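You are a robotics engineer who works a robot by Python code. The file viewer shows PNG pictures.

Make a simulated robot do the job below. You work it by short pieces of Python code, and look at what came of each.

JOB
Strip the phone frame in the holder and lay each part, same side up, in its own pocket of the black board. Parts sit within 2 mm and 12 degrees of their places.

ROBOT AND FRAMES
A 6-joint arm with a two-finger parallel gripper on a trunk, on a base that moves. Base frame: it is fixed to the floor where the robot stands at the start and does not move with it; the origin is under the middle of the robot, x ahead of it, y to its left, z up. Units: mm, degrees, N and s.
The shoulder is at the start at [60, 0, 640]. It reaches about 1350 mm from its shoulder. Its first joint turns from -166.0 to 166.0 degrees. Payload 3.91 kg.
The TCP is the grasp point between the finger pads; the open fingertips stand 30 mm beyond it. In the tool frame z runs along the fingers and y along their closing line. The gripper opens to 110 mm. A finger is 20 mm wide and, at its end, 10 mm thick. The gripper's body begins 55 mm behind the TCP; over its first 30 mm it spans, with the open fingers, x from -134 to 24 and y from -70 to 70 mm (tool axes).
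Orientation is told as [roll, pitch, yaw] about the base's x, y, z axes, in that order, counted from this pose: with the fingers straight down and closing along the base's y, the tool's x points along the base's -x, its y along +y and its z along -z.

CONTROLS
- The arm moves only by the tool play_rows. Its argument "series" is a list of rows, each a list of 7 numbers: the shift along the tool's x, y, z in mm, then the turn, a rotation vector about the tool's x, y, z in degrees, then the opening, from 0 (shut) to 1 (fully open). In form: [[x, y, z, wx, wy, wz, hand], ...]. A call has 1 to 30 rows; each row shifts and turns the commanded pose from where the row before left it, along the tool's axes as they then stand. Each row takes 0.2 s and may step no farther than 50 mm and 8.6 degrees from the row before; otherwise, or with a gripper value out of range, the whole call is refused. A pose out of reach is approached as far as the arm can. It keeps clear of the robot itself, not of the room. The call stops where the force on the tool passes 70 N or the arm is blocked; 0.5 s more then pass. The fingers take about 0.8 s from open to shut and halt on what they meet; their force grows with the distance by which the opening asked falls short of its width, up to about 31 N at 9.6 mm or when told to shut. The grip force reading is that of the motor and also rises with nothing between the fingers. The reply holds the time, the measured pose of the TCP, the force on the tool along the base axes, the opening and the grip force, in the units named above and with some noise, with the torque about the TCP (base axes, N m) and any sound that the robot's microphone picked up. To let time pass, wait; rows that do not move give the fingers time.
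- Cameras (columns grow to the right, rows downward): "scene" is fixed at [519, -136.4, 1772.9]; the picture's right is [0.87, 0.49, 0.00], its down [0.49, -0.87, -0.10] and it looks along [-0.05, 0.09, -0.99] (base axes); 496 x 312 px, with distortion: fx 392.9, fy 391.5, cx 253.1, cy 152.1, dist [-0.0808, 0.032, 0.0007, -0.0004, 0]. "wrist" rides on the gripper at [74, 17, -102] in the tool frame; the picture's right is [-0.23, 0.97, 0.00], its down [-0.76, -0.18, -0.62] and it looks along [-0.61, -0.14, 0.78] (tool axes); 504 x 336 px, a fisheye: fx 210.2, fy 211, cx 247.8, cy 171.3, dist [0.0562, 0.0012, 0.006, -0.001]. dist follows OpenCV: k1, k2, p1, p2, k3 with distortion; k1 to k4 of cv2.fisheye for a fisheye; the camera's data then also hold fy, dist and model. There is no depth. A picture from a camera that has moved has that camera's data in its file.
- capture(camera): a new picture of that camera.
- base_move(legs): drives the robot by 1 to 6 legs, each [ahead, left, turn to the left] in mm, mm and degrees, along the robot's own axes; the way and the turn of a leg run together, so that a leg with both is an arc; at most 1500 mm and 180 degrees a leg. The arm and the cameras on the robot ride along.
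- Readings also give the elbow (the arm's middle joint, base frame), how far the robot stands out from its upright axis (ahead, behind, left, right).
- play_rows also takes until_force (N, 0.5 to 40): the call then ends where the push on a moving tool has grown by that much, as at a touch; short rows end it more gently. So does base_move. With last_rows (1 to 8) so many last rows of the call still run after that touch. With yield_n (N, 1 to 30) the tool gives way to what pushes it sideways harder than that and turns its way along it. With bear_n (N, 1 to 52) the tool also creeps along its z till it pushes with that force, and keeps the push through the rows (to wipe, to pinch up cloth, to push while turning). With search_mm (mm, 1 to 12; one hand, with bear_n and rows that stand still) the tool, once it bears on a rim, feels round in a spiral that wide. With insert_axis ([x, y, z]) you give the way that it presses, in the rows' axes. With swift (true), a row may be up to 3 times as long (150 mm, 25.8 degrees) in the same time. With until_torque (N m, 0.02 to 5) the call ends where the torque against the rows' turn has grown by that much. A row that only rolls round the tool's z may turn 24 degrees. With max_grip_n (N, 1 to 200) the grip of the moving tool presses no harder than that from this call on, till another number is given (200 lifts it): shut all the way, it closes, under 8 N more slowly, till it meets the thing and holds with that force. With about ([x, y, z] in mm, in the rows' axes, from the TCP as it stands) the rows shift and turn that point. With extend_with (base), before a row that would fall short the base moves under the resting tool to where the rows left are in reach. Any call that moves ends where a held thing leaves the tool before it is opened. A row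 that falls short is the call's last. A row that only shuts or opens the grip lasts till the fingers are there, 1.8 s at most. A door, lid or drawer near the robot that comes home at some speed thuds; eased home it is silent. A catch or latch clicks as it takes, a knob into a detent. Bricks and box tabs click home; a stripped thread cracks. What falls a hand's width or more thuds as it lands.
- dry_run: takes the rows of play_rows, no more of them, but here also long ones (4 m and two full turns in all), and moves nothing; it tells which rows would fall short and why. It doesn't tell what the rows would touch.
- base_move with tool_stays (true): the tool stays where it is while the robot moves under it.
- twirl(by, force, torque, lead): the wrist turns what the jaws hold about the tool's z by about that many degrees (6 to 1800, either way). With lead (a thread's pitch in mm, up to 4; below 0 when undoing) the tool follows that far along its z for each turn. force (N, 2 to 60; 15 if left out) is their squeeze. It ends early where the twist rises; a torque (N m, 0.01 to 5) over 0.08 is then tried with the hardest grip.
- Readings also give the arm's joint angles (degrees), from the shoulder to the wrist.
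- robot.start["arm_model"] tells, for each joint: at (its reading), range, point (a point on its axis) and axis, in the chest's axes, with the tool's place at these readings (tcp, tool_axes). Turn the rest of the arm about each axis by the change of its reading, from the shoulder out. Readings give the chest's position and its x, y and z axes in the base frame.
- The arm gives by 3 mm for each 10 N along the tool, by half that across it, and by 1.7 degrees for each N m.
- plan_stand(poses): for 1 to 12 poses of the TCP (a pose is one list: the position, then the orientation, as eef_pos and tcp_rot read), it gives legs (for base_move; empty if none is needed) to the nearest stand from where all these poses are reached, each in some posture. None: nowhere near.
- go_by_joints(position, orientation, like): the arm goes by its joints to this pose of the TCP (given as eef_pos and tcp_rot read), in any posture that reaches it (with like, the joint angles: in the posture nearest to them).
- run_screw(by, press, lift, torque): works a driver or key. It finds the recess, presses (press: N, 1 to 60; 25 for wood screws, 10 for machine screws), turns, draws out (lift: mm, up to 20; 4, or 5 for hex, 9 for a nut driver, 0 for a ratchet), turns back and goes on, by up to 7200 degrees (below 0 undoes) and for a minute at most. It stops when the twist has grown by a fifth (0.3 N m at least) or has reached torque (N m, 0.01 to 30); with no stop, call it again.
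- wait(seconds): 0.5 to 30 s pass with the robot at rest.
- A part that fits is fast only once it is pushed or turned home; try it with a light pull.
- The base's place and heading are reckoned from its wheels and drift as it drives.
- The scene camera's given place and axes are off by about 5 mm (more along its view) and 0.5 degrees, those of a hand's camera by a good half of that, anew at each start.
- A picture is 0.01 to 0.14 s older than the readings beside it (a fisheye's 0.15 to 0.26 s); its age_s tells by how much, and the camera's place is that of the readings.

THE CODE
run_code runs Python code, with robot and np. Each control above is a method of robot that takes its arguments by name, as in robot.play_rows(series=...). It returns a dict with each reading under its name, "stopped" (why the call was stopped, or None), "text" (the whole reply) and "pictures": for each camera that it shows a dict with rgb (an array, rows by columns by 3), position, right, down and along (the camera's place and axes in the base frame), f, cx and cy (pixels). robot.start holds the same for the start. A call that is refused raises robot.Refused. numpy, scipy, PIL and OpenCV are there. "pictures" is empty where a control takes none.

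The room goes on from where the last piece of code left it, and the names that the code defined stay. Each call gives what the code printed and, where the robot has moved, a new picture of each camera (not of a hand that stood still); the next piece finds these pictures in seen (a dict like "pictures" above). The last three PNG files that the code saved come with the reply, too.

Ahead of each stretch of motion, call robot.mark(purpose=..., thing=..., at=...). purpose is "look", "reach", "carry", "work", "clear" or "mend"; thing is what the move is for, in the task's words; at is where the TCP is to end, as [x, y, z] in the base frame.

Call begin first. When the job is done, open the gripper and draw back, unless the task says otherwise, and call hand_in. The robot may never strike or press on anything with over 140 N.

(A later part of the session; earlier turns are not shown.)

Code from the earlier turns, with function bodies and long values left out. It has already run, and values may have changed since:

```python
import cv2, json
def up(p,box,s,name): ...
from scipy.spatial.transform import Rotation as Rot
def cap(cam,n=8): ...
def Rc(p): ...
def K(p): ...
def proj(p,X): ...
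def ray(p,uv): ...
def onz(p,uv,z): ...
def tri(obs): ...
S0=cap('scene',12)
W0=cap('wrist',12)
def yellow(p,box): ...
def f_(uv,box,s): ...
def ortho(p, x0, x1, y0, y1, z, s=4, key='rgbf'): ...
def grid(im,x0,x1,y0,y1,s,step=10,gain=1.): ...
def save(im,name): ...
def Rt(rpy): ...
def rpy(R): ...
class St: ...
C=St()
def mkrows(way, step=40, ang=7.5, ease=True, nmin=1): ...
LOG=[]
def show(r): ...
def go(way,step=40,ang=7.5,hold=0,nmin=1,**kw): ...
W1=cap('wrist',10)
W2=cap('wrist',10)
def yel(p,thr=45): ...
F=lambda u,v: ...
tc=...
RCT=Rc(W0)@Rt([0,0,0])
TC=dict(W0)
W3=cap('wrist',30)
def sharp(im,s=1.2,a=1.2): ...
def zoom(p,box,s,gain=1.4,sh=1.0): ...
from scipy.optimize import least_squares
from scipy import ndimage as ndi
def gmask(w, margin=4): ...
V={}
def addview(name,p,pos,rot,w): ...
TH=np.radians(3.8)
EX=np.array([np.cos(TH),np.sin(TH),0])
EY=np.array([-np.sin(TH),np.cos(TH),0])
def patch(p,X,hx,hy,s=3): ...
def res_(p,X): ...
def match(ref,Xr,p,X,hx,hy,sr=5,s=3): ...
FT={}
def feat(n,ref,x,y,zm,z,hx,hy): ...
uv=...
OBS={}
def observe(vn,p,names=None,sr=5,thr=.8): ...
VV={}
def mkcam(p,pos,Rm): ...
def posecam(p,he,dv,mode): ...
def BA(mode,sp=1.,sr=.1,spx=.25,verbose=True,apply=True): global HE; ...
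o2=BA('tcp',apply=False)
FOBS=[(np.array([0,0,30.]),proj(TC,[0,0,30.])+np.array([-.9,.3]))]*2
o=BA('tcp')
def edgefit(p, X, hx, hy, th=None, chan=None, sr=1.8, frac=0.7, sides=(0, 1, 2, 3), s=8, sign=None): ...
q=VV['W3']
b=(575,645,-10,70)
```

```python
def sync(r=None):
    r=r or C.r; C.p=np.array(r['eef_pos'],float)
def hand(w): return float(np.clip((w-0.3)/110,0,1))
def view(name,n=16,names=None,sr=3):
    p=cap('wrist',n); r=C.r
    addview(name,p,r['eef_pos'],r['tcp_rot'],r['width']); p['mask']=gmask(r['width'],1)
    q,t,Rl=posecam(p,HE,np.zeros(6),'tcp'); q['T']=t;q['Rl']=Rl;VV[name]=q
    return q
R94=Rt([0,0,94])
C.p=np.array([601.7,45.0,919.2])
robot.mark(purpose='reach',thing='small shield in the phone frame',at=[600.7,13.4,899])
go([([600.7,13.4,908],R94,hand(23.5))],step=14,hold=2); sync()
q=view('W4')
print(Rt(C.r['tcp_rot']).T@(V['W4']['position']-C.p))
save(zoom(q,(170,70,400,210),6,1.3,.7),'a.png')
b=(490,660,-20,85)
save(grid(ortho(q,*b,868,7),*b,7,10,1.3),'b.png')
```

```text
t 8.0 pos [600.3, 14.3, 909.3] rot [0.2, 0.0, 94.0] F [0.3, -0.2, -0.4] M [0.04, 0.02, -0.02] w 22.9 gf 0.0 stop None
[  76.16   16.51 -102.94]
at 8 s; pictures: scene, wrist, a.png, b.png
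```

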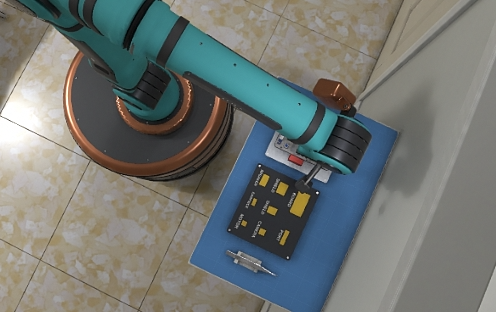

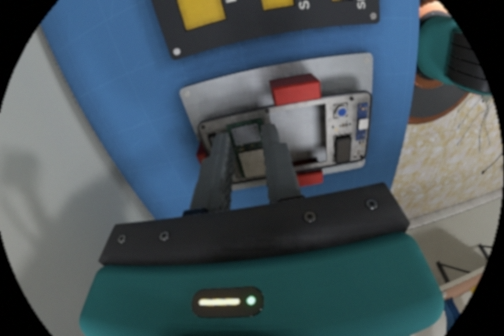

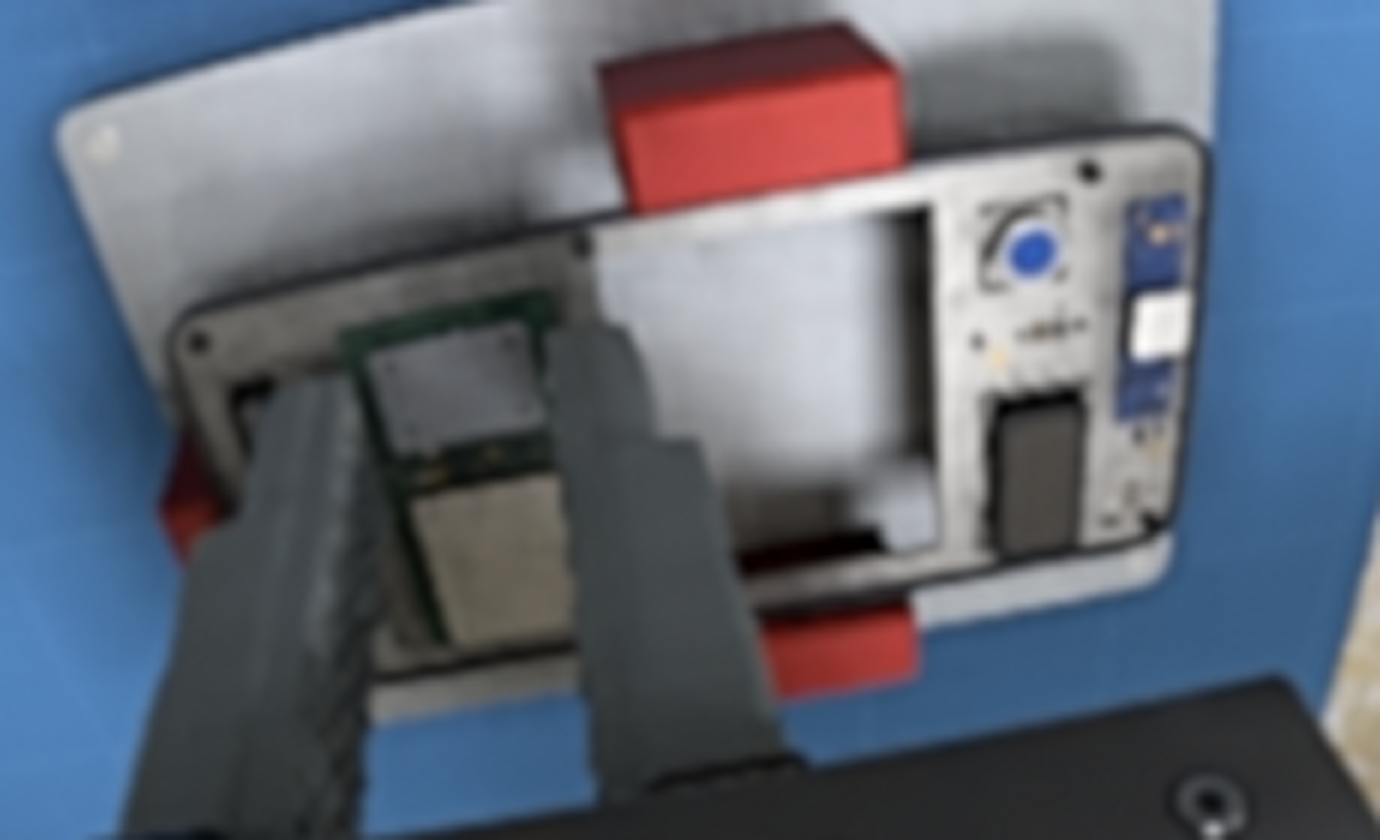

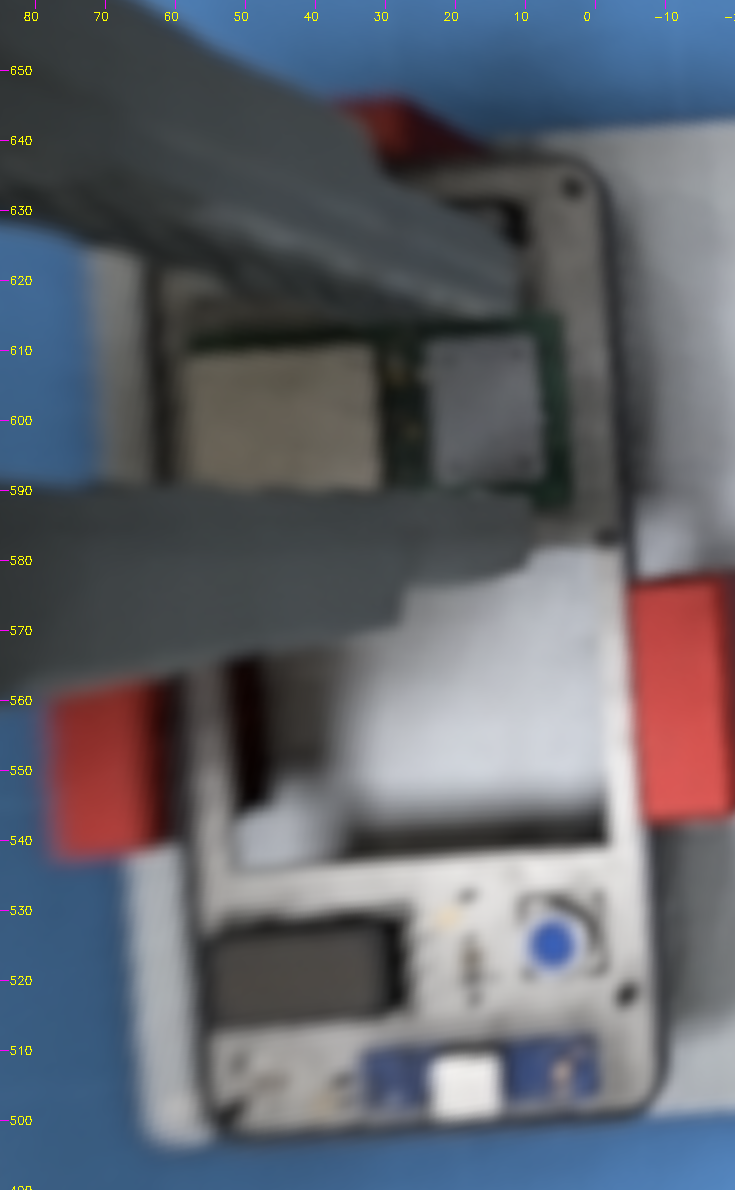

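```python
def featv(n,ref,x,y,zm,z,hx,hy):
    q=VV[ref];uv=proj(q,[x,y,zm]); FT[n]=dict(ref=ref,uv=uv,X=onz(q,uv,z)[0],hx=hx,hy=hy)
featv('ph_hole2','W3',632.3,2.4,871.5,868,2,2);featv('ph_hole3','W3',583.3,-2.3,871.5,868,2,2)
featv('ph_brdc','W3',614,4.5,871.5,869,2,3);featv('ph_shSc','W3',610.5,7.5,871.5,871,2,3);featv('ph_brdsmd','W3',602,25,871.5,869,7,2)
featv('ph_shLc','W3',599,30.5,871.5,871,7,4)
featv('ph_red1','W4',560,-15,868,871,20,7);featv('ph_smd2','W4',505,43,868,868,4,7);featv('ph_win','W4',540,-1,868,867,4,4)
featv('ph_spkT','W4',520,31,868,871,5,2)
for it in range(2):
    for vn in V: observe(vn,VV[vn],sr=3,thr=.75)
    o=BA('tcp',verbose=it==1,sp=.8)
for n in o:
    if not n.startswith(('pk','tx')): print(n,o[n],[v for v in V if (v,n) in OBS])
print(o['pk_shieldS'],o['tx_shieldS'])
```

```text
tcp cost 45.2 he [ 2.3   1.19 -1.42  0.08 -0.34 -0.07]
tcp cost 57.8 he [ 2.55  1.25 -1.37  0.14 -0.42 -0.12]
W0 dv [ 0.4   0.58  1.19  0.1  -0.03 -0.13] tcp-read [0.4  0.58 1.19] rpy [ 0.1  -0.03 -0.13] n 27 rms 0.26
W1 dv [-0.4   0.12 -0.98 -0.08 -0.03  0.1 ] tcp-read [-0.4   0.12 -0.98] rpy [-0.18  0.33 35.8 ] n 21 rms 0.23
W2 dv [-0.34 -0.44  0.31 -0.02 -0.01 -0.1 ] tcp-read [-0.34 -0.44  0.31] rpy [ 0.19  0.02 69.9 ] n 24 rms 0.18
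W3 dv [ 0.4  -0.29  0.12  0.05  0.03  0.06] tcp-read [ 0.4  -0.29  0.12] rpy [ 0.13 -0.05 94.06] n 22 rms 0.17
W4 dv [-0.07  0.04 -0.64  0.02 -0.05  0.09] tcp-read [-0.07  0.04 -0.64] rpy [ 0.15 -0.01 94.09] n 18 rms 0.16
sc1 [494.01 -64.91 850.99] ['W0', 'W1', 'W2', 'W4']
sc2 [ 654.29 -219.43  850.94] ['W1', 'W2']
sc3 [ 505.07 -229.12  850.97] ['W0', 'W1']
sc4 [642.07 -53.4  850.97] ['W3', 'W4']
ph_motor [525.54   4.45 869.02] ['W1', 'W3', 'W4']
ph_conn [506.44  15.56 870.91] ['W0', 'W1', 'W2', 'W3', 'W4']
ph_shS [600.98  12.5  872.51] ['W0', 'W2', 'W3']
ph_shL [599.28  41.14 871.45] ['W0', 'W3']
ph_ear [628.06  17.61 867.29] ['W2', 'W3']
ph_spk [519.96  42.3  865.76] ['W0', 'W1', 'W3', 'W4']
ph_hole1 [517.06  -5.02 866.05] ['W1', 'W2', 'W3', 'W4']
ph_portR [506.65   3.86 866.32] ['W0', 'W1', 'W2', 'W3', 'W4']
ph_portL [506.53  26.64 870.03] ['W1', 'W2', 'W3', 'W4']
ph_smd [523.6   18.78 865.12] ['W3', 'W4']
pl1 [644.97 -17.88 847.31] ['W3', 'W4']
pl2 [486.54  78.95 845.19] ['W2', 'W3', 'W4']
ph_hole2 [633.48   3.47 867.09] ['W0', 'W3', 'W4']
ph_hole3 [583.31  -1.32 866.5 ] ['W3', 'W4']
ph_brdc [614.92   5.94 866.24] ['W2', 'W3', 'W4']
ph_shSc [610.4    7.48 871.92] ['W0', 'W2', 'W3']
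ph_shLc [599.08  32.25 867.98] ['W0', 'W3']
ph_red1 [559.41 -14.27 864.37] ['W3', 'W4']
ph_smd2 [502.76  45.18 864.42] ['W0', 'W1', 'W2', 'W3', 'W4']
ph_win [539.03  -0.38 865.32] ['W3', 'W4']
ph_spkT [519.27  31.19 866.98] ['W0', 'W1', 'W2', 'W3', 'W4']
[ 569.92 -142.34  849.18] [ 551.33 -143.48  850.9 ]
at 8 s; pictures: none, as the robot has not moved
```

```python
def toolcam(p):
    return mkcam(p,np.array([74,17,-102.5])+HE[:3],RCT@Rot.from_rotvec(np.radians(HE[3:])).as_matrix().T)
def toolmap(p,zt=30,hx=22,hy=32,s=14,gain=1.6,sh=.7,w=None,marks=()):
    # plane z=zt of the tool; picture: up = tool +x, right = tool +y
    q=toolcam(p); xs=np.arange(hx,-hx,-1/s);ys=np.arange(-hy,hy,1/s);X,Y=np.meshgrid(xs,ys,indexing='ij')
    uv=proj(q,np.stack([X,Y,np.full_like(X,zt)],-1)).astype(np.float32)
    im=np.clip(cv2.remap(sharp(p['rgbf'],1.2,sh),uv[...,0],uv[...,1],cv2.INTER_CUBIC)*gain,0,255).astype(np.uint8)
    P=lambda x,y:(int(round((y+hy)*s)),int(round((hx-x)*s)))
    for v in range(-40,41,5):
        cv2.line(im,P(hx,v),P(hx-.7,v),(255,0,255),1);cv2.putText(im,str(v),P(hx-1.8,v-.6),0,.4,(255,255,0),1)
        cv2.line(im,P(v,-hy),P(v,-hy+.7),(255,0,255),1);cv2.putText(im,str(v),P(v-.3,-hy+1),0,.4,(255,255,0),1)
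    w=p['w'] if w is None else w
    for x in(-10,10):
        for y in(-w/2,w/2):
            pt=onz(q,proj(q,[x,y,30]),zt)[0];cv2.circle(im,P(pt[0],pt[1]),2,(255,0,0),-1)
    for m in marks: cv2.circle(im,P(m[0],m[1]),2,(0,255,255),-1)
    return im
q=VV['W4']
for z in(869,871):
    print(z,edgefit(q,[601,13.5,z],10,7.5,chan=[1,0,0]),edgefit(VV['W3'],[601,13.5,z],10,7.5,chan=[1,0,0]))
print(q['T'])
save(toolmap(V['W4'],30),'a.png');save(toolmap(V['W4'],38.5),'b.png')
```

```text
869 (array([601.48,  14.72, 869.  ]), array([20.32, 15.38]), array([ 2.97, -0.23,  4.34,  4.7 ])) (array([601.19,  14.38, 869.  ]), array([20.75, 15.47]), array([4.06, 4.15, 3.4 , 4.04]))
871 (array([601.27,  13.79, 871.  ]), array([20.07, 15.52]), array([3.15, 1.23, 5.81, 4.8 ])) (array([601.03,  13.79, 871.  ]), array([20.49, 15.31]), array([3.99, 4.06, 7.45, 4.02]))
[600.23  14.34 908.66]
at 8 s; pictures: a.png, b.png
```

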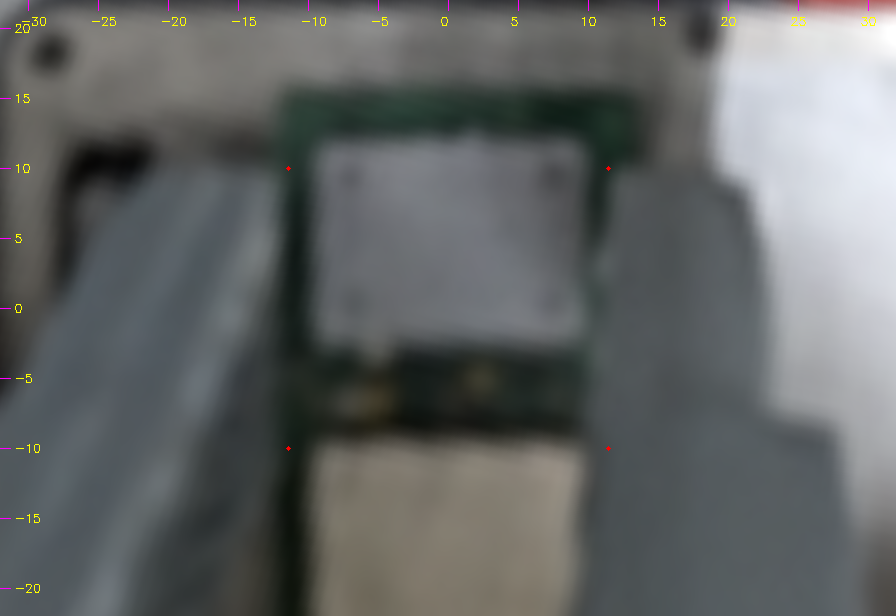

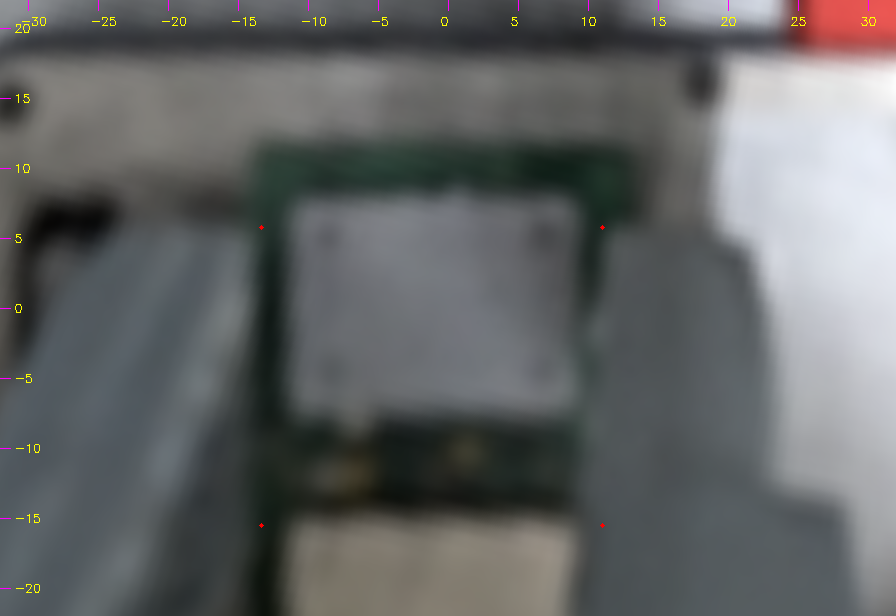

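```python
def rowsto(pts,h=None):
    rows=[];p=C.p.copy();h=C.h if h is None else h
    for q in pts:
        q=np.array(q,float);rows.append([*map(float,C.R.T@(q-p)),0.,0.,0.,h]);p=q
    return rows,p
def play(rows,p,**kw):
    r=robot.play_rows(series=rows,**kw);C.r=r;C.h=rows[-1][6];LOG.append({k:v for k,v in r.items() if k!='pictures'});sync();show(r);return r
def down(x,y,zf,zmin,step=.4,force=2.,nfast=3,**kw):
    p0=C.p.copy();pts=[]
    for i in range(1,nfast+1):
        t=i/nfast;u=min(1,1.5*t);pts.append([p0[0]+(x-p0[0])*u,p0[1]+(y-p0[1])*u,p0[2]+(zf-p0[2])*(1-(1-t)**1.5)])
    z=zf
    while z>zmin+1e-6 and len(pts)<30: z-=step;pts.append([x,y,z])
    rows,p=rowsto(pts);return play(rows,p,until_force=force,**kw)
r=down(601.2,14.0,902.5,894.5)
print(r['text'])
q=view('W5')
save(toolmap(V['W5'],30),'a.png');save(zoom(q,(170,70,400,210),6,1.3,.7),'b.png')
```

```text
t 10.7 pos [601.4, 11.3, 899.8] rot [0.2, 0.0, 94.0] F [0.4, 0.3, 0.8] M [-0.01, -0.05, 0.02] w 22.9 gf 0.1 stop stopped in row 11: the force on the tool changed by as much as was asked; the commanded pose now lies on the row's line, as far along as the tool got
time: 10.7
eef_pos: [601.4, 11.3, 899.8]
tcp_rot: [0.2, 0.0, 94.0]
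ft_force: [0.4, 0.3, 0.8]
moment: [-0.01, -0.05, 0.02]
width: 22.9
grip_force: 0.1
joint angles: [-1.2, -3.9, 0.0, 112.1, 0.1, 71.8, -92.8]
elbow: [67.9, 0.6, 1232.7]
joints allow a turn about the tool's z of: [260.0, -80.0]
robot x, y, heading: [-1.5, -1.4, -0.3]
stands out: [660.0, 305.0, 305.0, 305.0]
chest position: [61.9, 0.2, 638.9]
chest axes: [[1.0, 0.0001, -0.0026], [-0.0001, 1.0, -0.0001], [0.0026, 0.0001, 1.0]]
stopped in row 11: the force on the tool changed by as much as was asked; the commanded pose now lies on the row's line, as far along as the tool got
at 11 s; pictures: scene, wrist, a.png, b.png
```

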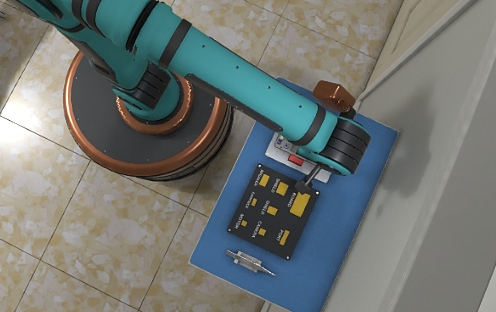

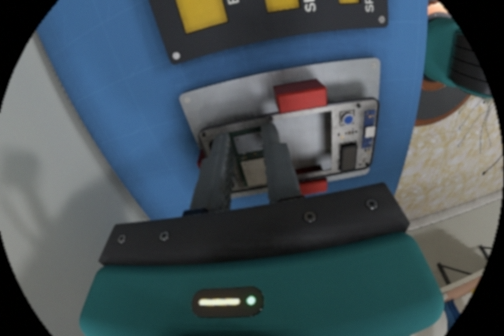

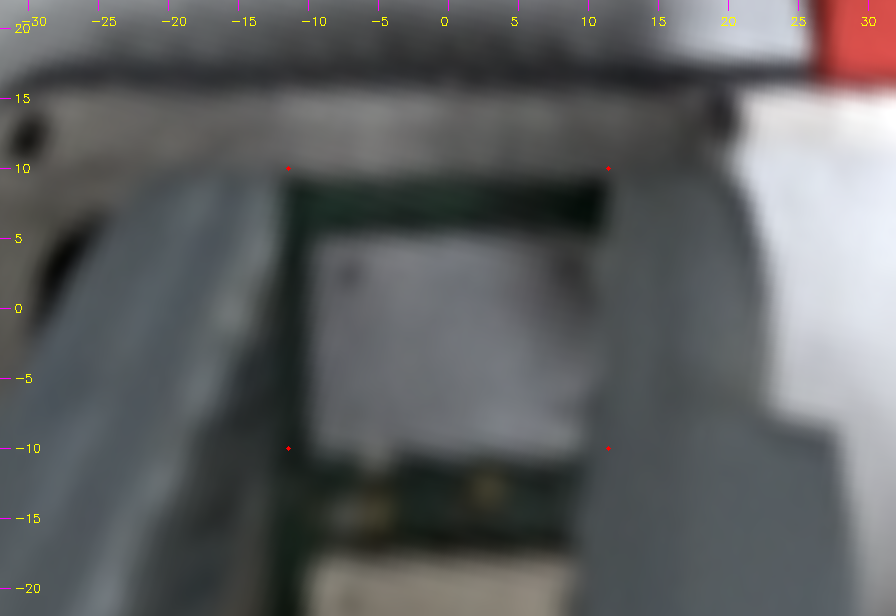

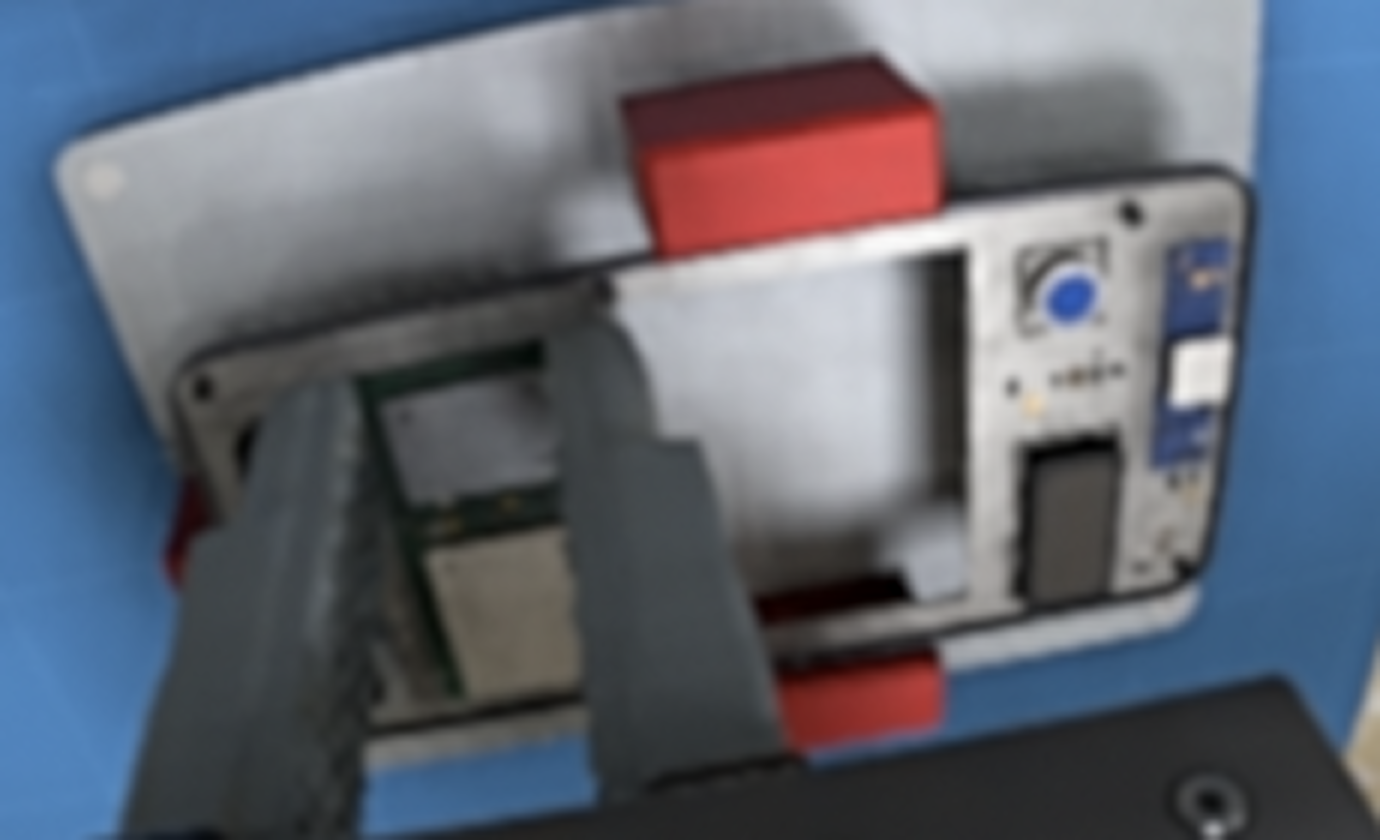

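```python
featv('ph_shS2','W4',601.3,14,870.5,870.5,8.5,9.5)
featv('ph_shS3','W4',608.5,9,870.5,870.5,3,3.5)
featv('ph_gold','W4',602,25,868,868,6.5,2.2)
for it in range(2):
    for vn in V: observe(vn,VV[vn],sr=3,thr=.75)
    for k in list(OBS):
        if k[0] in('W0','W1') and k[1].startswith('ph_') and k[1] not in('ph_conn','ph_motor'): OBS.pop(k)
    o=BA('tcp',verbose=it==1,sp=.8)
for n in o:
    if not n.startswith(('pk','tx')): print(n,o[n],[v for v in V if (v,n) in OBS])
print(o['pk_shieldS'],o['tx_shieldS'])
print(Rt(C.r['tcp_rot']).T@(V['W5']['position']-C.p))
r=robot.wait(seconds=1);show(r)
```

```text
tcp cost 44.4 he [ 2.21  0.9  -1.45 -0.02 -0.31 -0.09]
tcp cost 44.8 he [ 2.19  0.9  -1.46 -0.02 -0.3  -0.09]
W0 dv [ 0.52  0.35  1.07  0.08 -0.05 -0.01] tcp-read [0.52 0.35 1.07] rpy [ 0.08 -0.05 -0.01] n 18 rms 0.14
W1 dv [-0.56  0.28 -0.97 -0.06 -0.02  0.13] tcp-read [-0.56  0.28 -0.97] rpy [-0.16  0.32 35.83] n 15 rms 0.1
W2 dv [-0.57 -0.29  0.3  -0.03  0.01 -0.2 ] tcp-read [-0.57 -0.29  0.3 ] rpy [ 0.2   0.03 69.8 ] n 27 rms 0.16
W3 dv [ 0.25 -0.55  0.15  0.02  0.01  0.02] tcp-read [ 0.25 -0.55  0.15] rpy [ 0.11 -0.02 94.02] n 22 rms 0.25
W4 dv [-0.12 -0.27 -0.46  0.03  0.01  0.04] tcp-read [-0.12 -0.27 -0.46] rpy [ 0.21 -0.03 94.04] n 21 rms 0.14
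W5 dv [ 0.47  0.48 -0.09 -0.02 -0.04  0.02] tcp-read [ 0.47  0.48 -0.09] rpy [ 0.16  0.02 94.02] n 19 rms 0.18
sc1 [493.66 -64.97 851.77] ['W0', 'W1', 'W2', 'W4', 'W5']
sc2 [ 652.98 -219.13  851.7 ] ['W1', 'W2']
sc3 [ 504.55 -228.88  851.73] ['W0', 'W1']
sc4 [641.53 -53.74 851.73] ['W3', 'W4', 'W5']
ph_motor [525.39   4.28 869.3 ] ['W1', 'W3', 'W4', 'W5']
ph_conn [506.33  15.43 871.35] ['W0', 'W1', 'W2', 'W3', 'W4', 'W5']
ph_shS [600.83  12.27 872.41] ['W2', 'W3']
ph_ear [627.84  17.33 867.16] ['W2', 'W3']
ph_spk [519.82  42.15 865.88] ['W3', 'W4', 'W5']
ph_hole1 [516.93  -5.22 866.62] ['W2', 'W3', 'W4', 'W5']
ph_portR [506.64   3.66 867.3 ] ['W2', 'W3', 'W4', 'W5']
ph_portL [506.72  26.27 870.73] ['W2', 'W3', 'W4', 'W5']
ph_smd [523.49  18.53 865.52] ['W3', 'W4', 'W5']
pl1 [644.52 -18.36 848.17] ['W3', 'W4', 'W5']
pl2 [486.16  79.02 845.77] ['W2', 'W3', 'W4', 'W5']
ph_hole2 [633.55   3.44 866.09] ['W3', 'W4', 'W5']
ph_hole3 [583.11  -1.51 866.25] ['W3', 'W4']
ph_brdc [614.68   5.64 866.35] ['W2', 'W3', 'W4']
ph_shSc [610.21   7.23 871.85] ['W2', 'W3']
ph_red1 [559.17 -14.52 864.7 ] ['W3', 'W4', 'W5']
ph_smd2 [503.23  44.31 865.59] ['W2', 'W3', 'W4', 'W5']
ph_win [539.    -0.61 865.79] ['W3', 'W4', 'W5']
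ph_spkT [519.45  30.69 867.8 ] ['W2', 'W3', 'W4', 'W5']
ph_shS2 [601.21  13.18 871.75] ['W2', 'W3', 'W4', 'W5']
ph_shS3 [608.3    8.18 871.65] ['W2', 'W3', 'W4', 'W5']
ph_gold [601.51  21.71 872.84] ['W2', 'W4', 'W5']
[ 569.26 -142.18  849.71] [ 550.73 -143.28  851.37]
[  75.32   17.06 -103.74]
t 11.7 pos [601.3, 11.2, 899.8] rot [0.2, 0.0, 94.0] F [0.0, 0.2, 1.0] M [0.0, -0.02, 0.0] w 22.9 gf 0.0 stop None
at 12 s; pictures: scene, wrist
```

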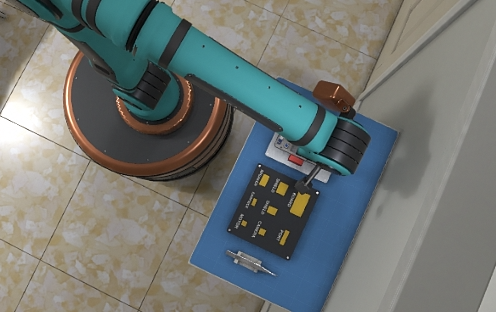

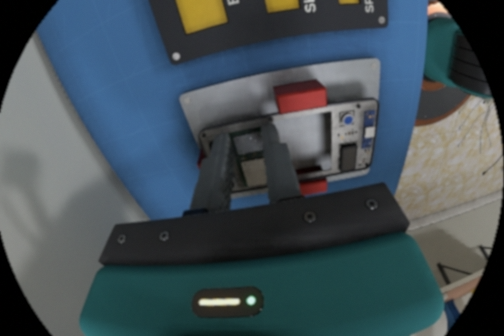

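```python
r=play([[0,0,0,0,0,0,0.0]],None,max_grip_n=10)
q=view('W6');V.pop('W6')
save(toolmap(q,30),'a.png')
```

```text
t 12.4 pos [601.5, 11.1, 900.4] rot [0.1, -0.1, 94.0] F [-3.6, 0.6, -0.2] M [-0.03, 0.11, 0.02] w 19.6 gf 9.3 stop None
at 12 s; pictures: scene, wrist, a.png
```

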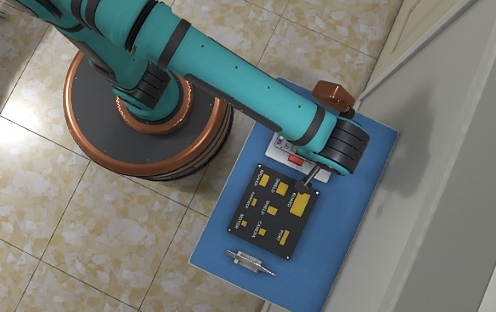

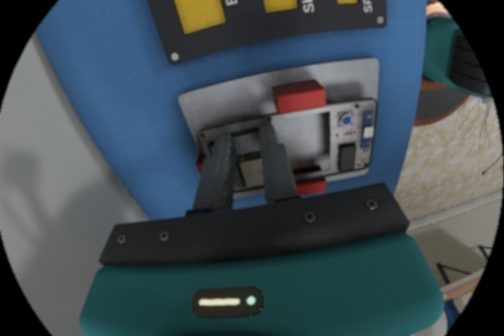

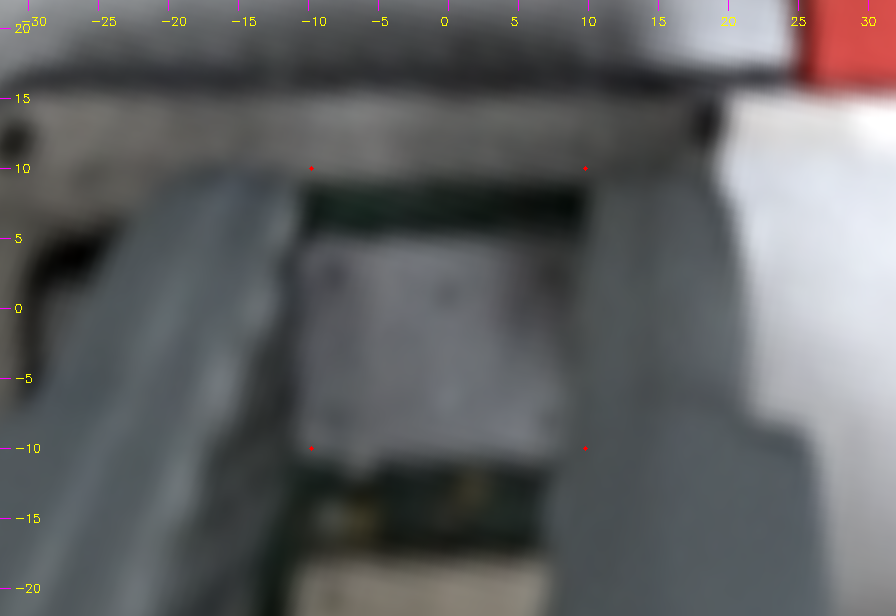

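```python
robot.mark(purpose='carry',thing='small shield to its SHIELD pocket',at=[569.3,-144.5,881])
rows,p=rowsto([C.p+[-.3,0,dz] for dz in(.7,1.5,2.5,4,7,11,14)])
r=play(rows,p)
q=view('W6')
save(toolmap(q,30),'a.png');save(zoom(q,(170,70,400,210),6,1.3,.7),'b.png')
```

```text
t 14.5 pos [602.9, 12.0, 914.9] rot [-0.1, 0.2, 94.0] F [1.1, -0.6, 0.4] M [-0.01, 0.01, -0.03] w 19.6 gf 8.3 stop None
   heard: pop
at 14 s; pictures: scene, wrist, a.png, b.png
```

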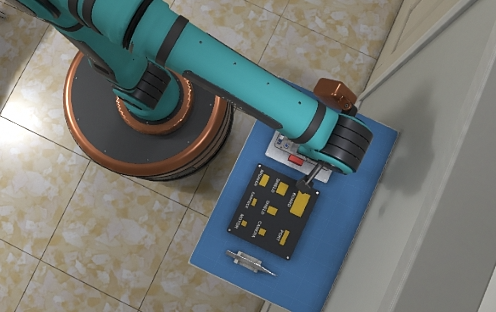

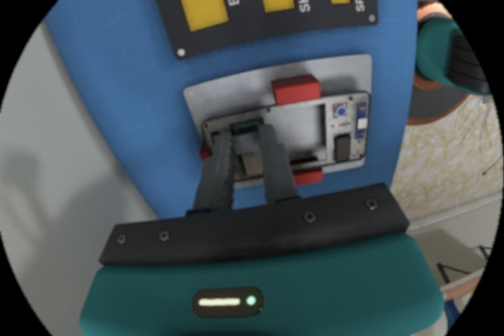

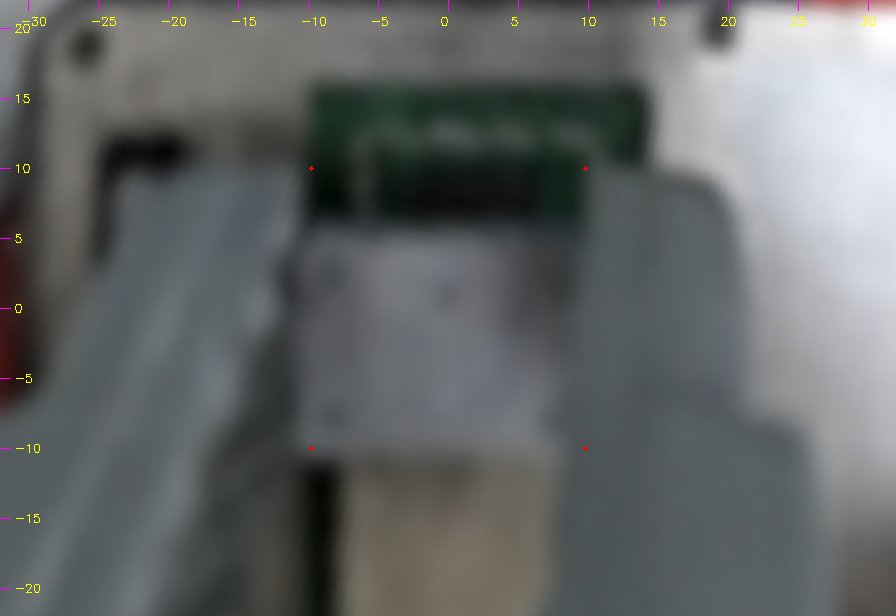

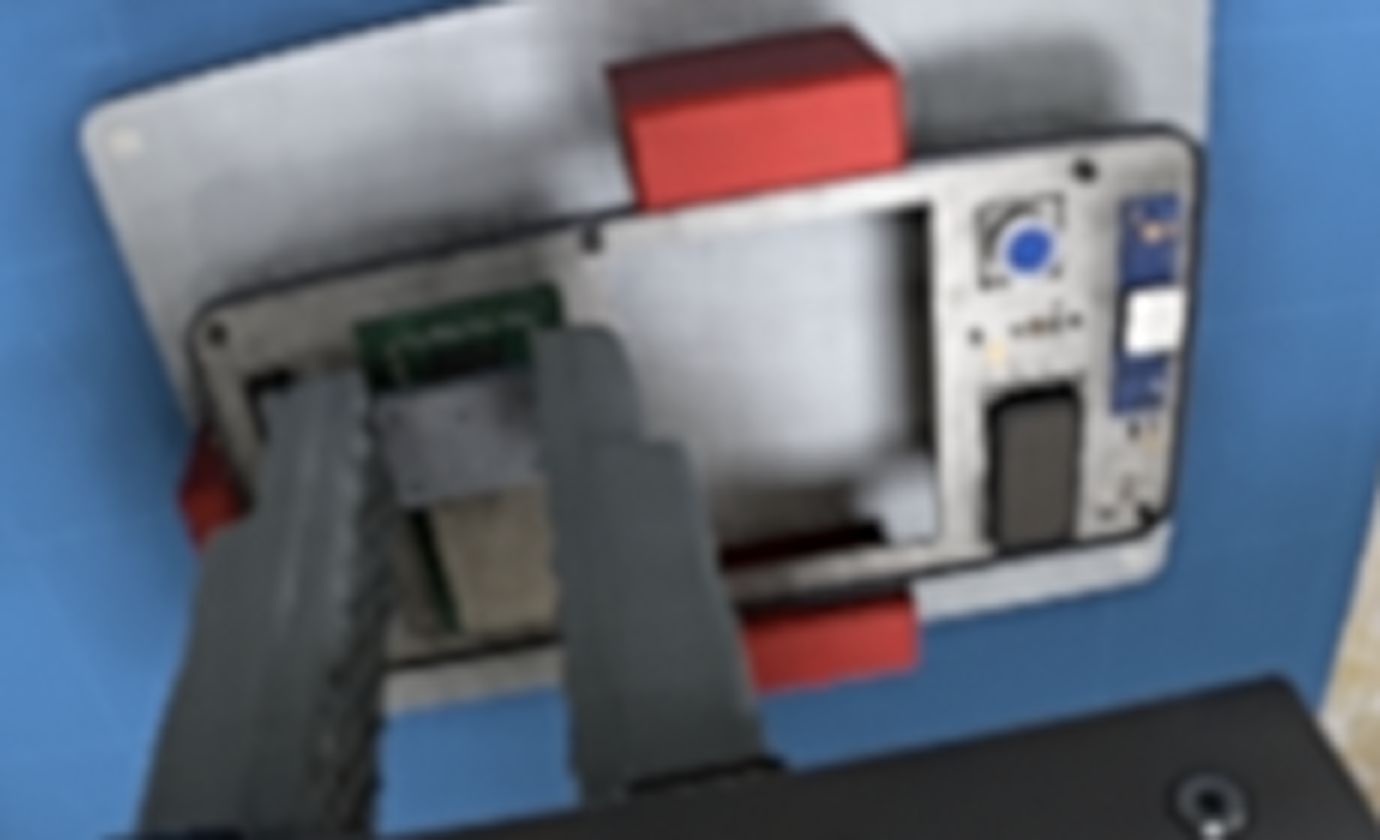

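```python
V.pop('W6');W6=q
def smooth(way,n,h=None,hfrac=1.,tail=0):
    # a Bezier path from the present pose through control points, eased at both ends
    from math import comb
    P=np.array([C.p]+[list(w) for w in way],float);m=len(P)-1
    tt=np.linspace(0,1,400);B=sum(comb(m,k)*(tt**k*(1-tt)**(m-k))[:,None]*P[k] for k in range(m+1))
    L=np.r_[0,np.cumsum(np.linalg.norm(np.diff(B,axis=0),axis=1))];t=np.arange(1,n+1)/n;s=t**3*(10-15*t+6*t*t)*.6+.4*t*t*(3-2*t)
    pts=np.stack([np.interp(s*L[-1],L,B[:,k]) for k in range(3)],1)
    rows,p=rowsto(list(pts)+[pts[-1]]*tail)
    if h is not None:
        for i,r in enumerate(rows): r[6]=float(h if hfrac==0 else C.h+(h-C.h)*min(1,(i+1)/(n*hfrac)))
    return rows,p
rows,p=smooth([[595,-40,920],[569.5,-144.4,915],[569.5,-144.4,891]],11,tail=1)
print(np.round(rows,1)[:,:3].T)
r=play(rows,p)
q=view('W7')
save(toolmap(q,30),'a.png');save(zoom(q,(130,0,400,210),5,1.3,.7),'b.png')
```

```text
[[ 2.2  7.9 14.4 20.  23.8 25.  23.5 19.2 12.7  4.7  0.3  0. ]
 [ 0.5  1.9  3.6  5.4  6.8  7.4  7.1  6.   4.   1.5  0.1  0. ]
 [-0.2 -0.6 -0.7 -0.3  0.6  1.9  3.4  4.9  6.4  6.3  2.2  0. ]]
t 17.1 pos [569.1, -145.1, 890.0] rot [-0.1, 0.2, 94.0] F [-0.9, -0.3, -0.9] M [0.02, -0.02, 0.02] w 19.6 gf 8.9 stop None
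at 17 s; pictures: scene, wrist, a.png, b.png
```

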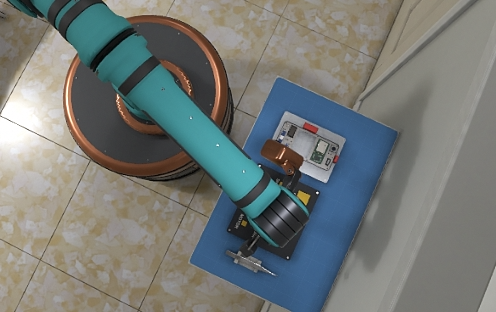

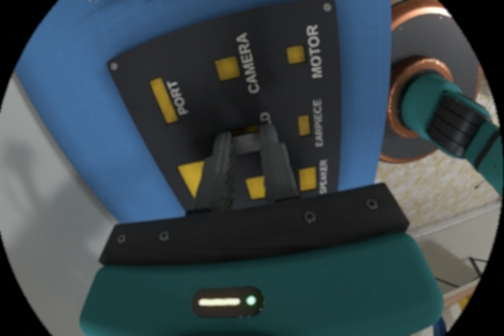

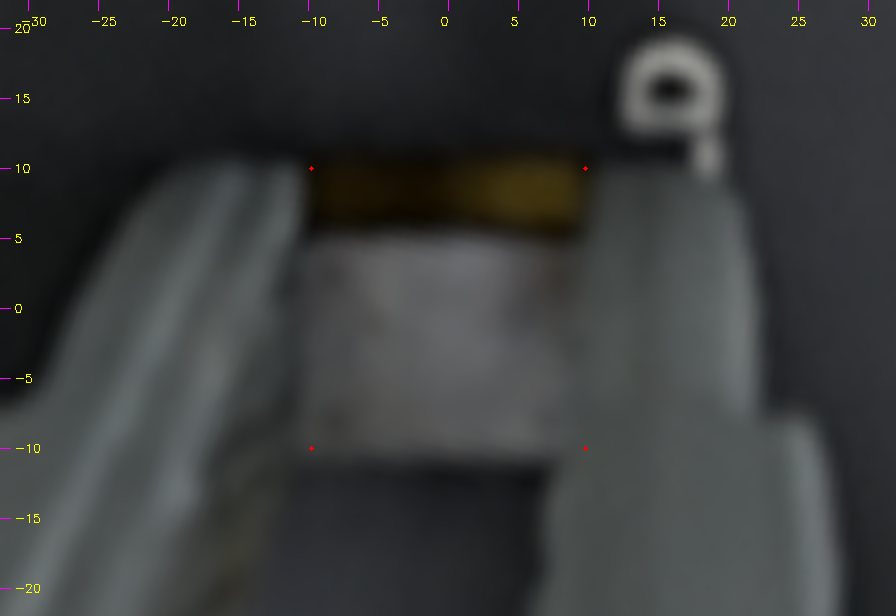

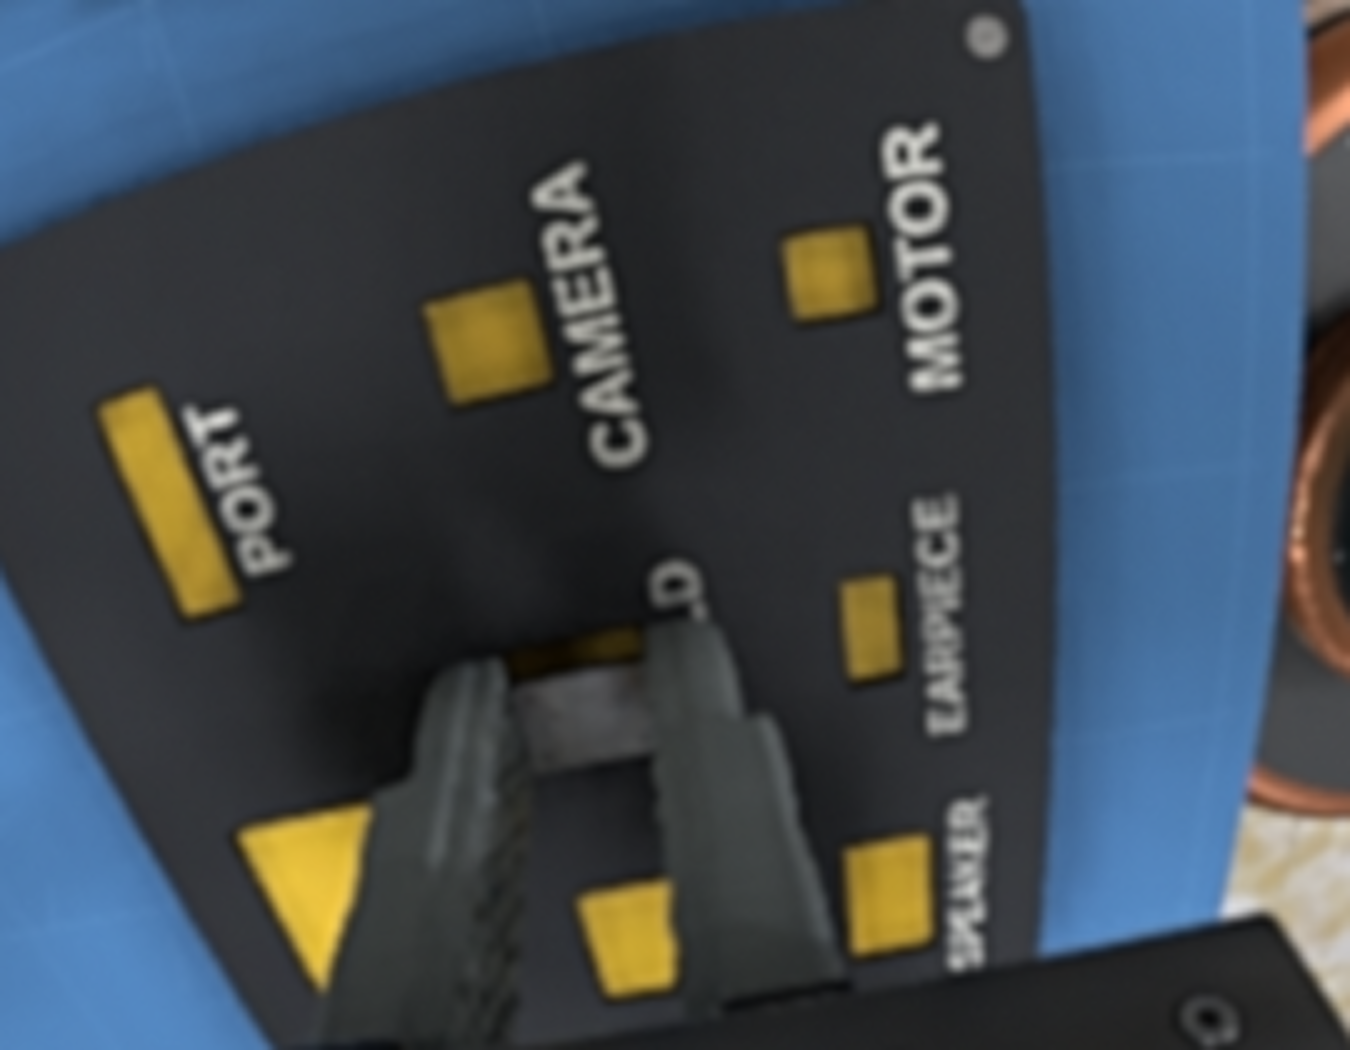

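```python
for it in range(2):
    for vn in ['W7']: observe(vn,VV[vn],names=['pk','tx','sc'],sr=3,thr=.8)
    OBS.pop(('W7','pk_shieldS'),None)
    o=BA('tcp',verbose=it==1,sp=.8)
for n in o:
    if n.startswith(('pk','tx','sc')): print(n,o[n],[v for v in V if (v,n) in OBS])
PS=dict(board=(15,28),port=(5.5,18),shieldL=(11,14),shieldS=(11,8.5),speaker=(8,14),earpiece=(4.5,9),camera=(7.5,7.5),motor=(6,6))
zt=o['tx_motor'][2]
for n,(hx,hy) in PS.items():
    for v in ['W1','W2','W7']:
        if (v,'pk_'+n) in OBS:
            X=o['pk_'+n].copy();X[2]=zt
            c,s,a=edgefit(VV[v],X,hx,hy,chan=[.6,.6,-.8],frac=.55,sr=2.5)
            sl=(X-VV[v]['position']);sl=np.array([sl@EX,sl@EY])/-sl[2]
            print(n,v,c[:2],s,'slope',sl,'ang',np.median(a).round(1))
```

```text
tcp cost 46.6 he [ 1.96  0.7  -0.64  0.   -0.37 -0.22]
tcp cost 46.6 he [ 1.95  0.71 -0.64  0.   -0.37 -0.22]
W0 dv [ 0.62  0.34  1.15  0.09 -0.05 -0.03] tcp-read [0.62 0.34 1.15] rpy [ 0.09 -0.05 -0.03] n 18 rms 0.14
W1 dv [-0.47  0.23 -1.08 -0.06 -0.03  0.12] tcp-read [-0.47  0.23 -1.08] rpy [-0.16  0.31 35.82] n 15 rms 0.11
W2 dv [-0.39 -0.33  0.2  -0.03  0.01 -0.18] tcp-read [-0.39 -0.33  0.2 ] rpy [ 0.2   0.04 69.82] n 27 rms 0.15
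W3 dv [ 0.36 -0.53  0.12  0.02  0.01  0.03] tcp-read [ 0.36 -0.53  0.12] rpy [ 0.11 -0.02 94.03] n 22 rms 0.25
W4 dv [ 0.05 -0.26 -0.53  0.03  0.01  0.05] tcp-read [ 0.05 -0.26 -0.53] rpy [ 0.21 -0.03 94.05] n 21 rms 0.14
W5 dv [ 0.65  0.5  -0.17 -0.01 -0.05  0.02] tcp-read [ 0.65  0.5  -0.17] rpy [ 0.15  0.02 94.02] n 19 rms 0.18
W7 dv [-0.82  0.05  0.32  0.01  0.01  0.02] tcp-read [-0.82  0.05  0.32] rpy [-0.09  0.19 94.02] n 9 rms 0.04
pk_board [619.28 -96.4  848.42] ['W0', 'W2']
pk_port [ 625.23 -182.51  848.4 ] ['W1', 'W2', 'W7']
pk_shieldL [566.08 -85.75 848.41] ['W0', 'W2']
pk_shieldS [ 569.93 -141.8   848.42] ['W0', 'W2']
pk_speaker [519.83 -88.83 848.42] ['W0', 'W1', 'W2']
pk_earpiece [ 523.77 -145.11  848.4 ] ['W0', 'W1', 'W2', 'W7']
pk_camera [ 574.22 -195.91  848.41] ['W0', 'W1', 'W7']
pk_motor [ 527.63 -199.01  848.42] ['W0', 'W1', 'W7']
tx_board [597.02 -97.88 850.14] ['W0', 'W2']
tx_port [ 612.2  -183.25  850.15] ['W0', 'W1', 'W2', 'W7']
tx_shieldL [547.07 -87.23 850.14] ['W0', 'W2']
tx_shieldS [ 551.36 -142.95  850.15] ['W0', 'W2']
tx_speaker [504.64 -90.12 850.15] ['W0', 'W1', 'W2']
tx_camera [ 558.75 -196.43  850.14] ['W0', 'W1', 'W7']
tx_motor [ 514.39 -200.04  850.15] ['W0', 'W1', 'W7']
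tx_earpiece [ 512.31 -145.69  850.13] ['W0', 'W1', 'W7']
sc1 [494.   -64.72 850.68] ['W0', 'W1', 'W2', 'W4', 'W5']
sc2 [ 653.88 -218.63  850.61] ['W1', 'W2', 'W7']
sc3 [ 505.22 -228.81  850.64] ['W0', 'W1']
sc4 [642.   -53.15 850.64] ['W3', 'W4', 'W5']
board W2 [618.73 -96.84] [28.97 55.17] slope [0.41 0.24] ang 3.8
port W1 [ 624.91 -183.1 ] [10.01 35.67] slope [0.63 0.24] ang 4.0
port W2 [ 624.67 -182.23] [ 9.83 35.22] slope [ 0.41 -0.2 ] ang 3.3
port W7 [ 624.54 -182.9 ] [ 9.74 34.88] slope [0.5  0.24] ang 4.0
shieldL W2 [565.91 -86.44] [21.31 27.17] slope [0.14 0.31] ang 4.0
shieldS W2 [ 569.73 -142.  ] [21.21 16.41] slope [0.14 0.03] ang 3.7
speaker W1 [519.75 -89.77] [15.52 27.47] slope [0.2  0.68] ang 3.5
speaker W2 [520.16 -89.51] [15.3  26.98] slope [-0.09  0.31] ang 3.9
earpiece W1 [ 523.55 -145.75] [ 8.49 17.39] slope [0.2  0.43] ang 4.5
earpiece W2 [ 523.94 -145.2 ] [ 8.3  17.31] slope [-0.09  0.03] ang 3.3
earpiece W7 [ 524.27 -145.93] [ 8.2  16.69] slope [-0.19  0.55] ang 4.2
camera W1 [ 573.49 -196.53] [14.29 14.66] slope [0.41 0.2 ] ang 3.6
camera W7 [ 573.42 -196.3 ] [14.06 14.05] slope [0.14 0.17] ang 3.5
motor W1 [ 527.36 -199.66] [11.15 11.43] slope [0.21 0.2 ] ang 4.1
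motor W7 [ 527.82 -199.38] [11.06 11.01] slope [-0.18  0.17] ang 3.7
at 17 s; pictures: none, as the robot has not moved
```

```python
p=cap('wrist',60);q=dict(VV['W7']);q['rgbf']=p['rgbf']
b=(505,645,-215,-125)
im=ortho(q,*b,849.5,9)
g=im[...,2]; g=(g-25)*7
save(grid(np.dstack([g,g,g]),*b,9,10),'a.png')
print(VV['W7']['T'],VV['W7']['position'])
```

```text
[ 568.28 -145.05  890.32] [ 555.75 -221.72  993.69]
at 17 s; pictures: a.png
```

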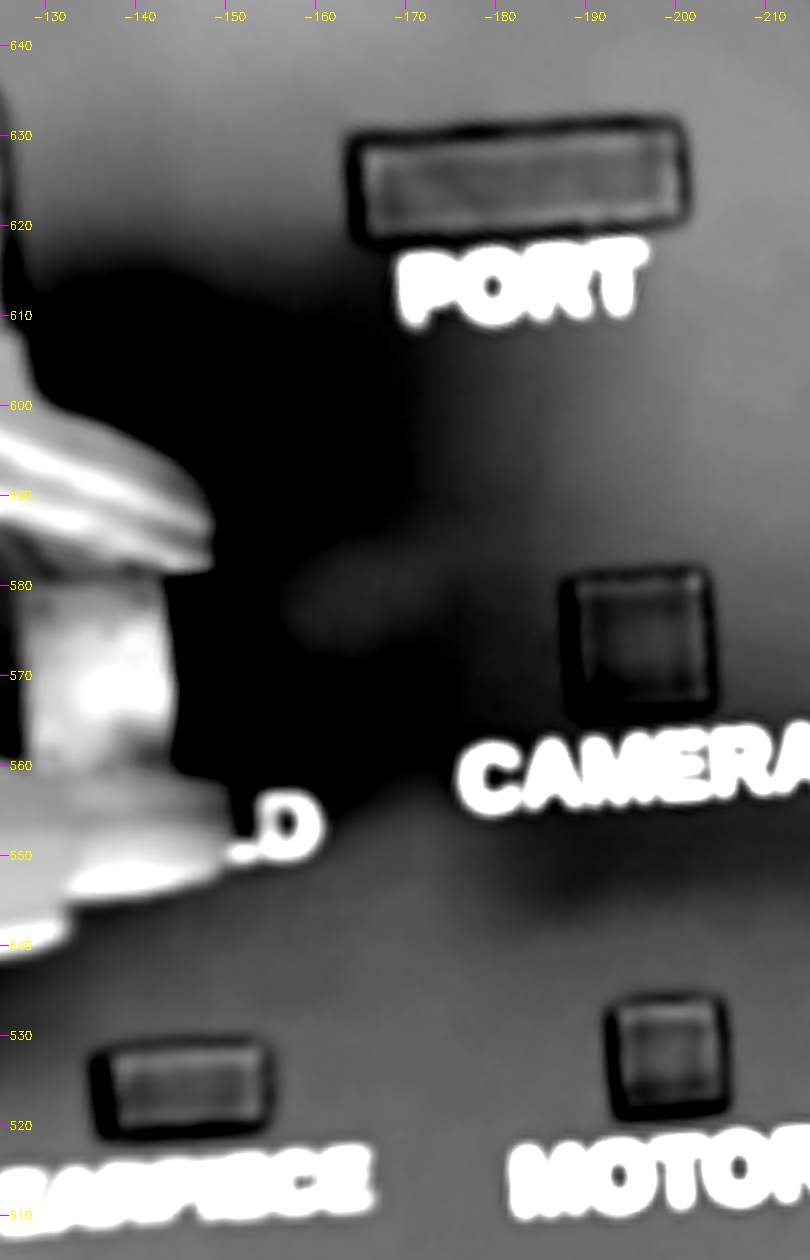

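```python
def locate(name,names,n=12,skip=(),sr=3):
    # pose of the hand from one picture and the map
    q=view(name,n);p=V.pop(name)
    for it in range(2):
        observe(name,q,names=names,sr=sr if it==0 else 2,thr=.8)
        ks=[k for k in OBS if k[0]==name and k[1] not in skip]
        X=np.array([FT[k[1]]['X'] for k in ks]);U=np.array([OBS[k][0] for k in ks])
        def f(dv):
            d=(proj(posecam(p,HE,dv,'tcp')[0],X)-U).ravel()/.2
            return np.r_[np.sign(d)*np.sqrt(2*(np.sqrt(1+d*d)-1)),dv[:3]/1.,dv[3:]/.12]
        s=least_squares(f,np.zeros(6));q,t,Rl=posecam(p,HE,s.x,'tcp');q['T']=t;q['Rl']=Rl
    e=proj(q,X)-U
    for k in list(OBS):
        if k[0]==name and k[1] in skip: OBS.pop(k)
    VV[name]=q;EXTRA[name]=p
    print(name,'T',t,'dv',s.x,'n',len(ks),'rms',np.sqrt((e**2).mean()).round(2))
    return q
EXTRA={}
def intool(q,X): return q['Rl'].T@(np.asarray(X)-q['T'])
r=down(C.p[0]+1.6,C.p[1]+1.0,883,876,step=.45)
q=locate('W8',['pk','tx','sc'],skip=['pk_shieldS','tx_shieldS'])
print('pocket in tool',intool(q,FT['pk_shieldS']['X']))
save(toolmap(q,30,gain=2.5),'a.png')
```

```text
t 18.9 pos [569.6, -144.3, 883.1] rot [-0.1, 0.2, 94.0] F [-0.2, 0.1, 1.0] M [0.02, 0.0, 0.02] w 19.6 gf 9.0 stop stopped in row 6: the force on the tool changed by as much as was asked; the commanded pose now lies on the row's line, as far along as the tool got
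W8 T [ 569.89 -144.55  882.7 ] dv [ 0.29 -0.25 -0.4   0.02 -0.01  0.01] n 9 rms 0.1
pocket in tool [-2.85 -0.17 34.27]
at 19 s; pictures: scene, wrist, a.png
```

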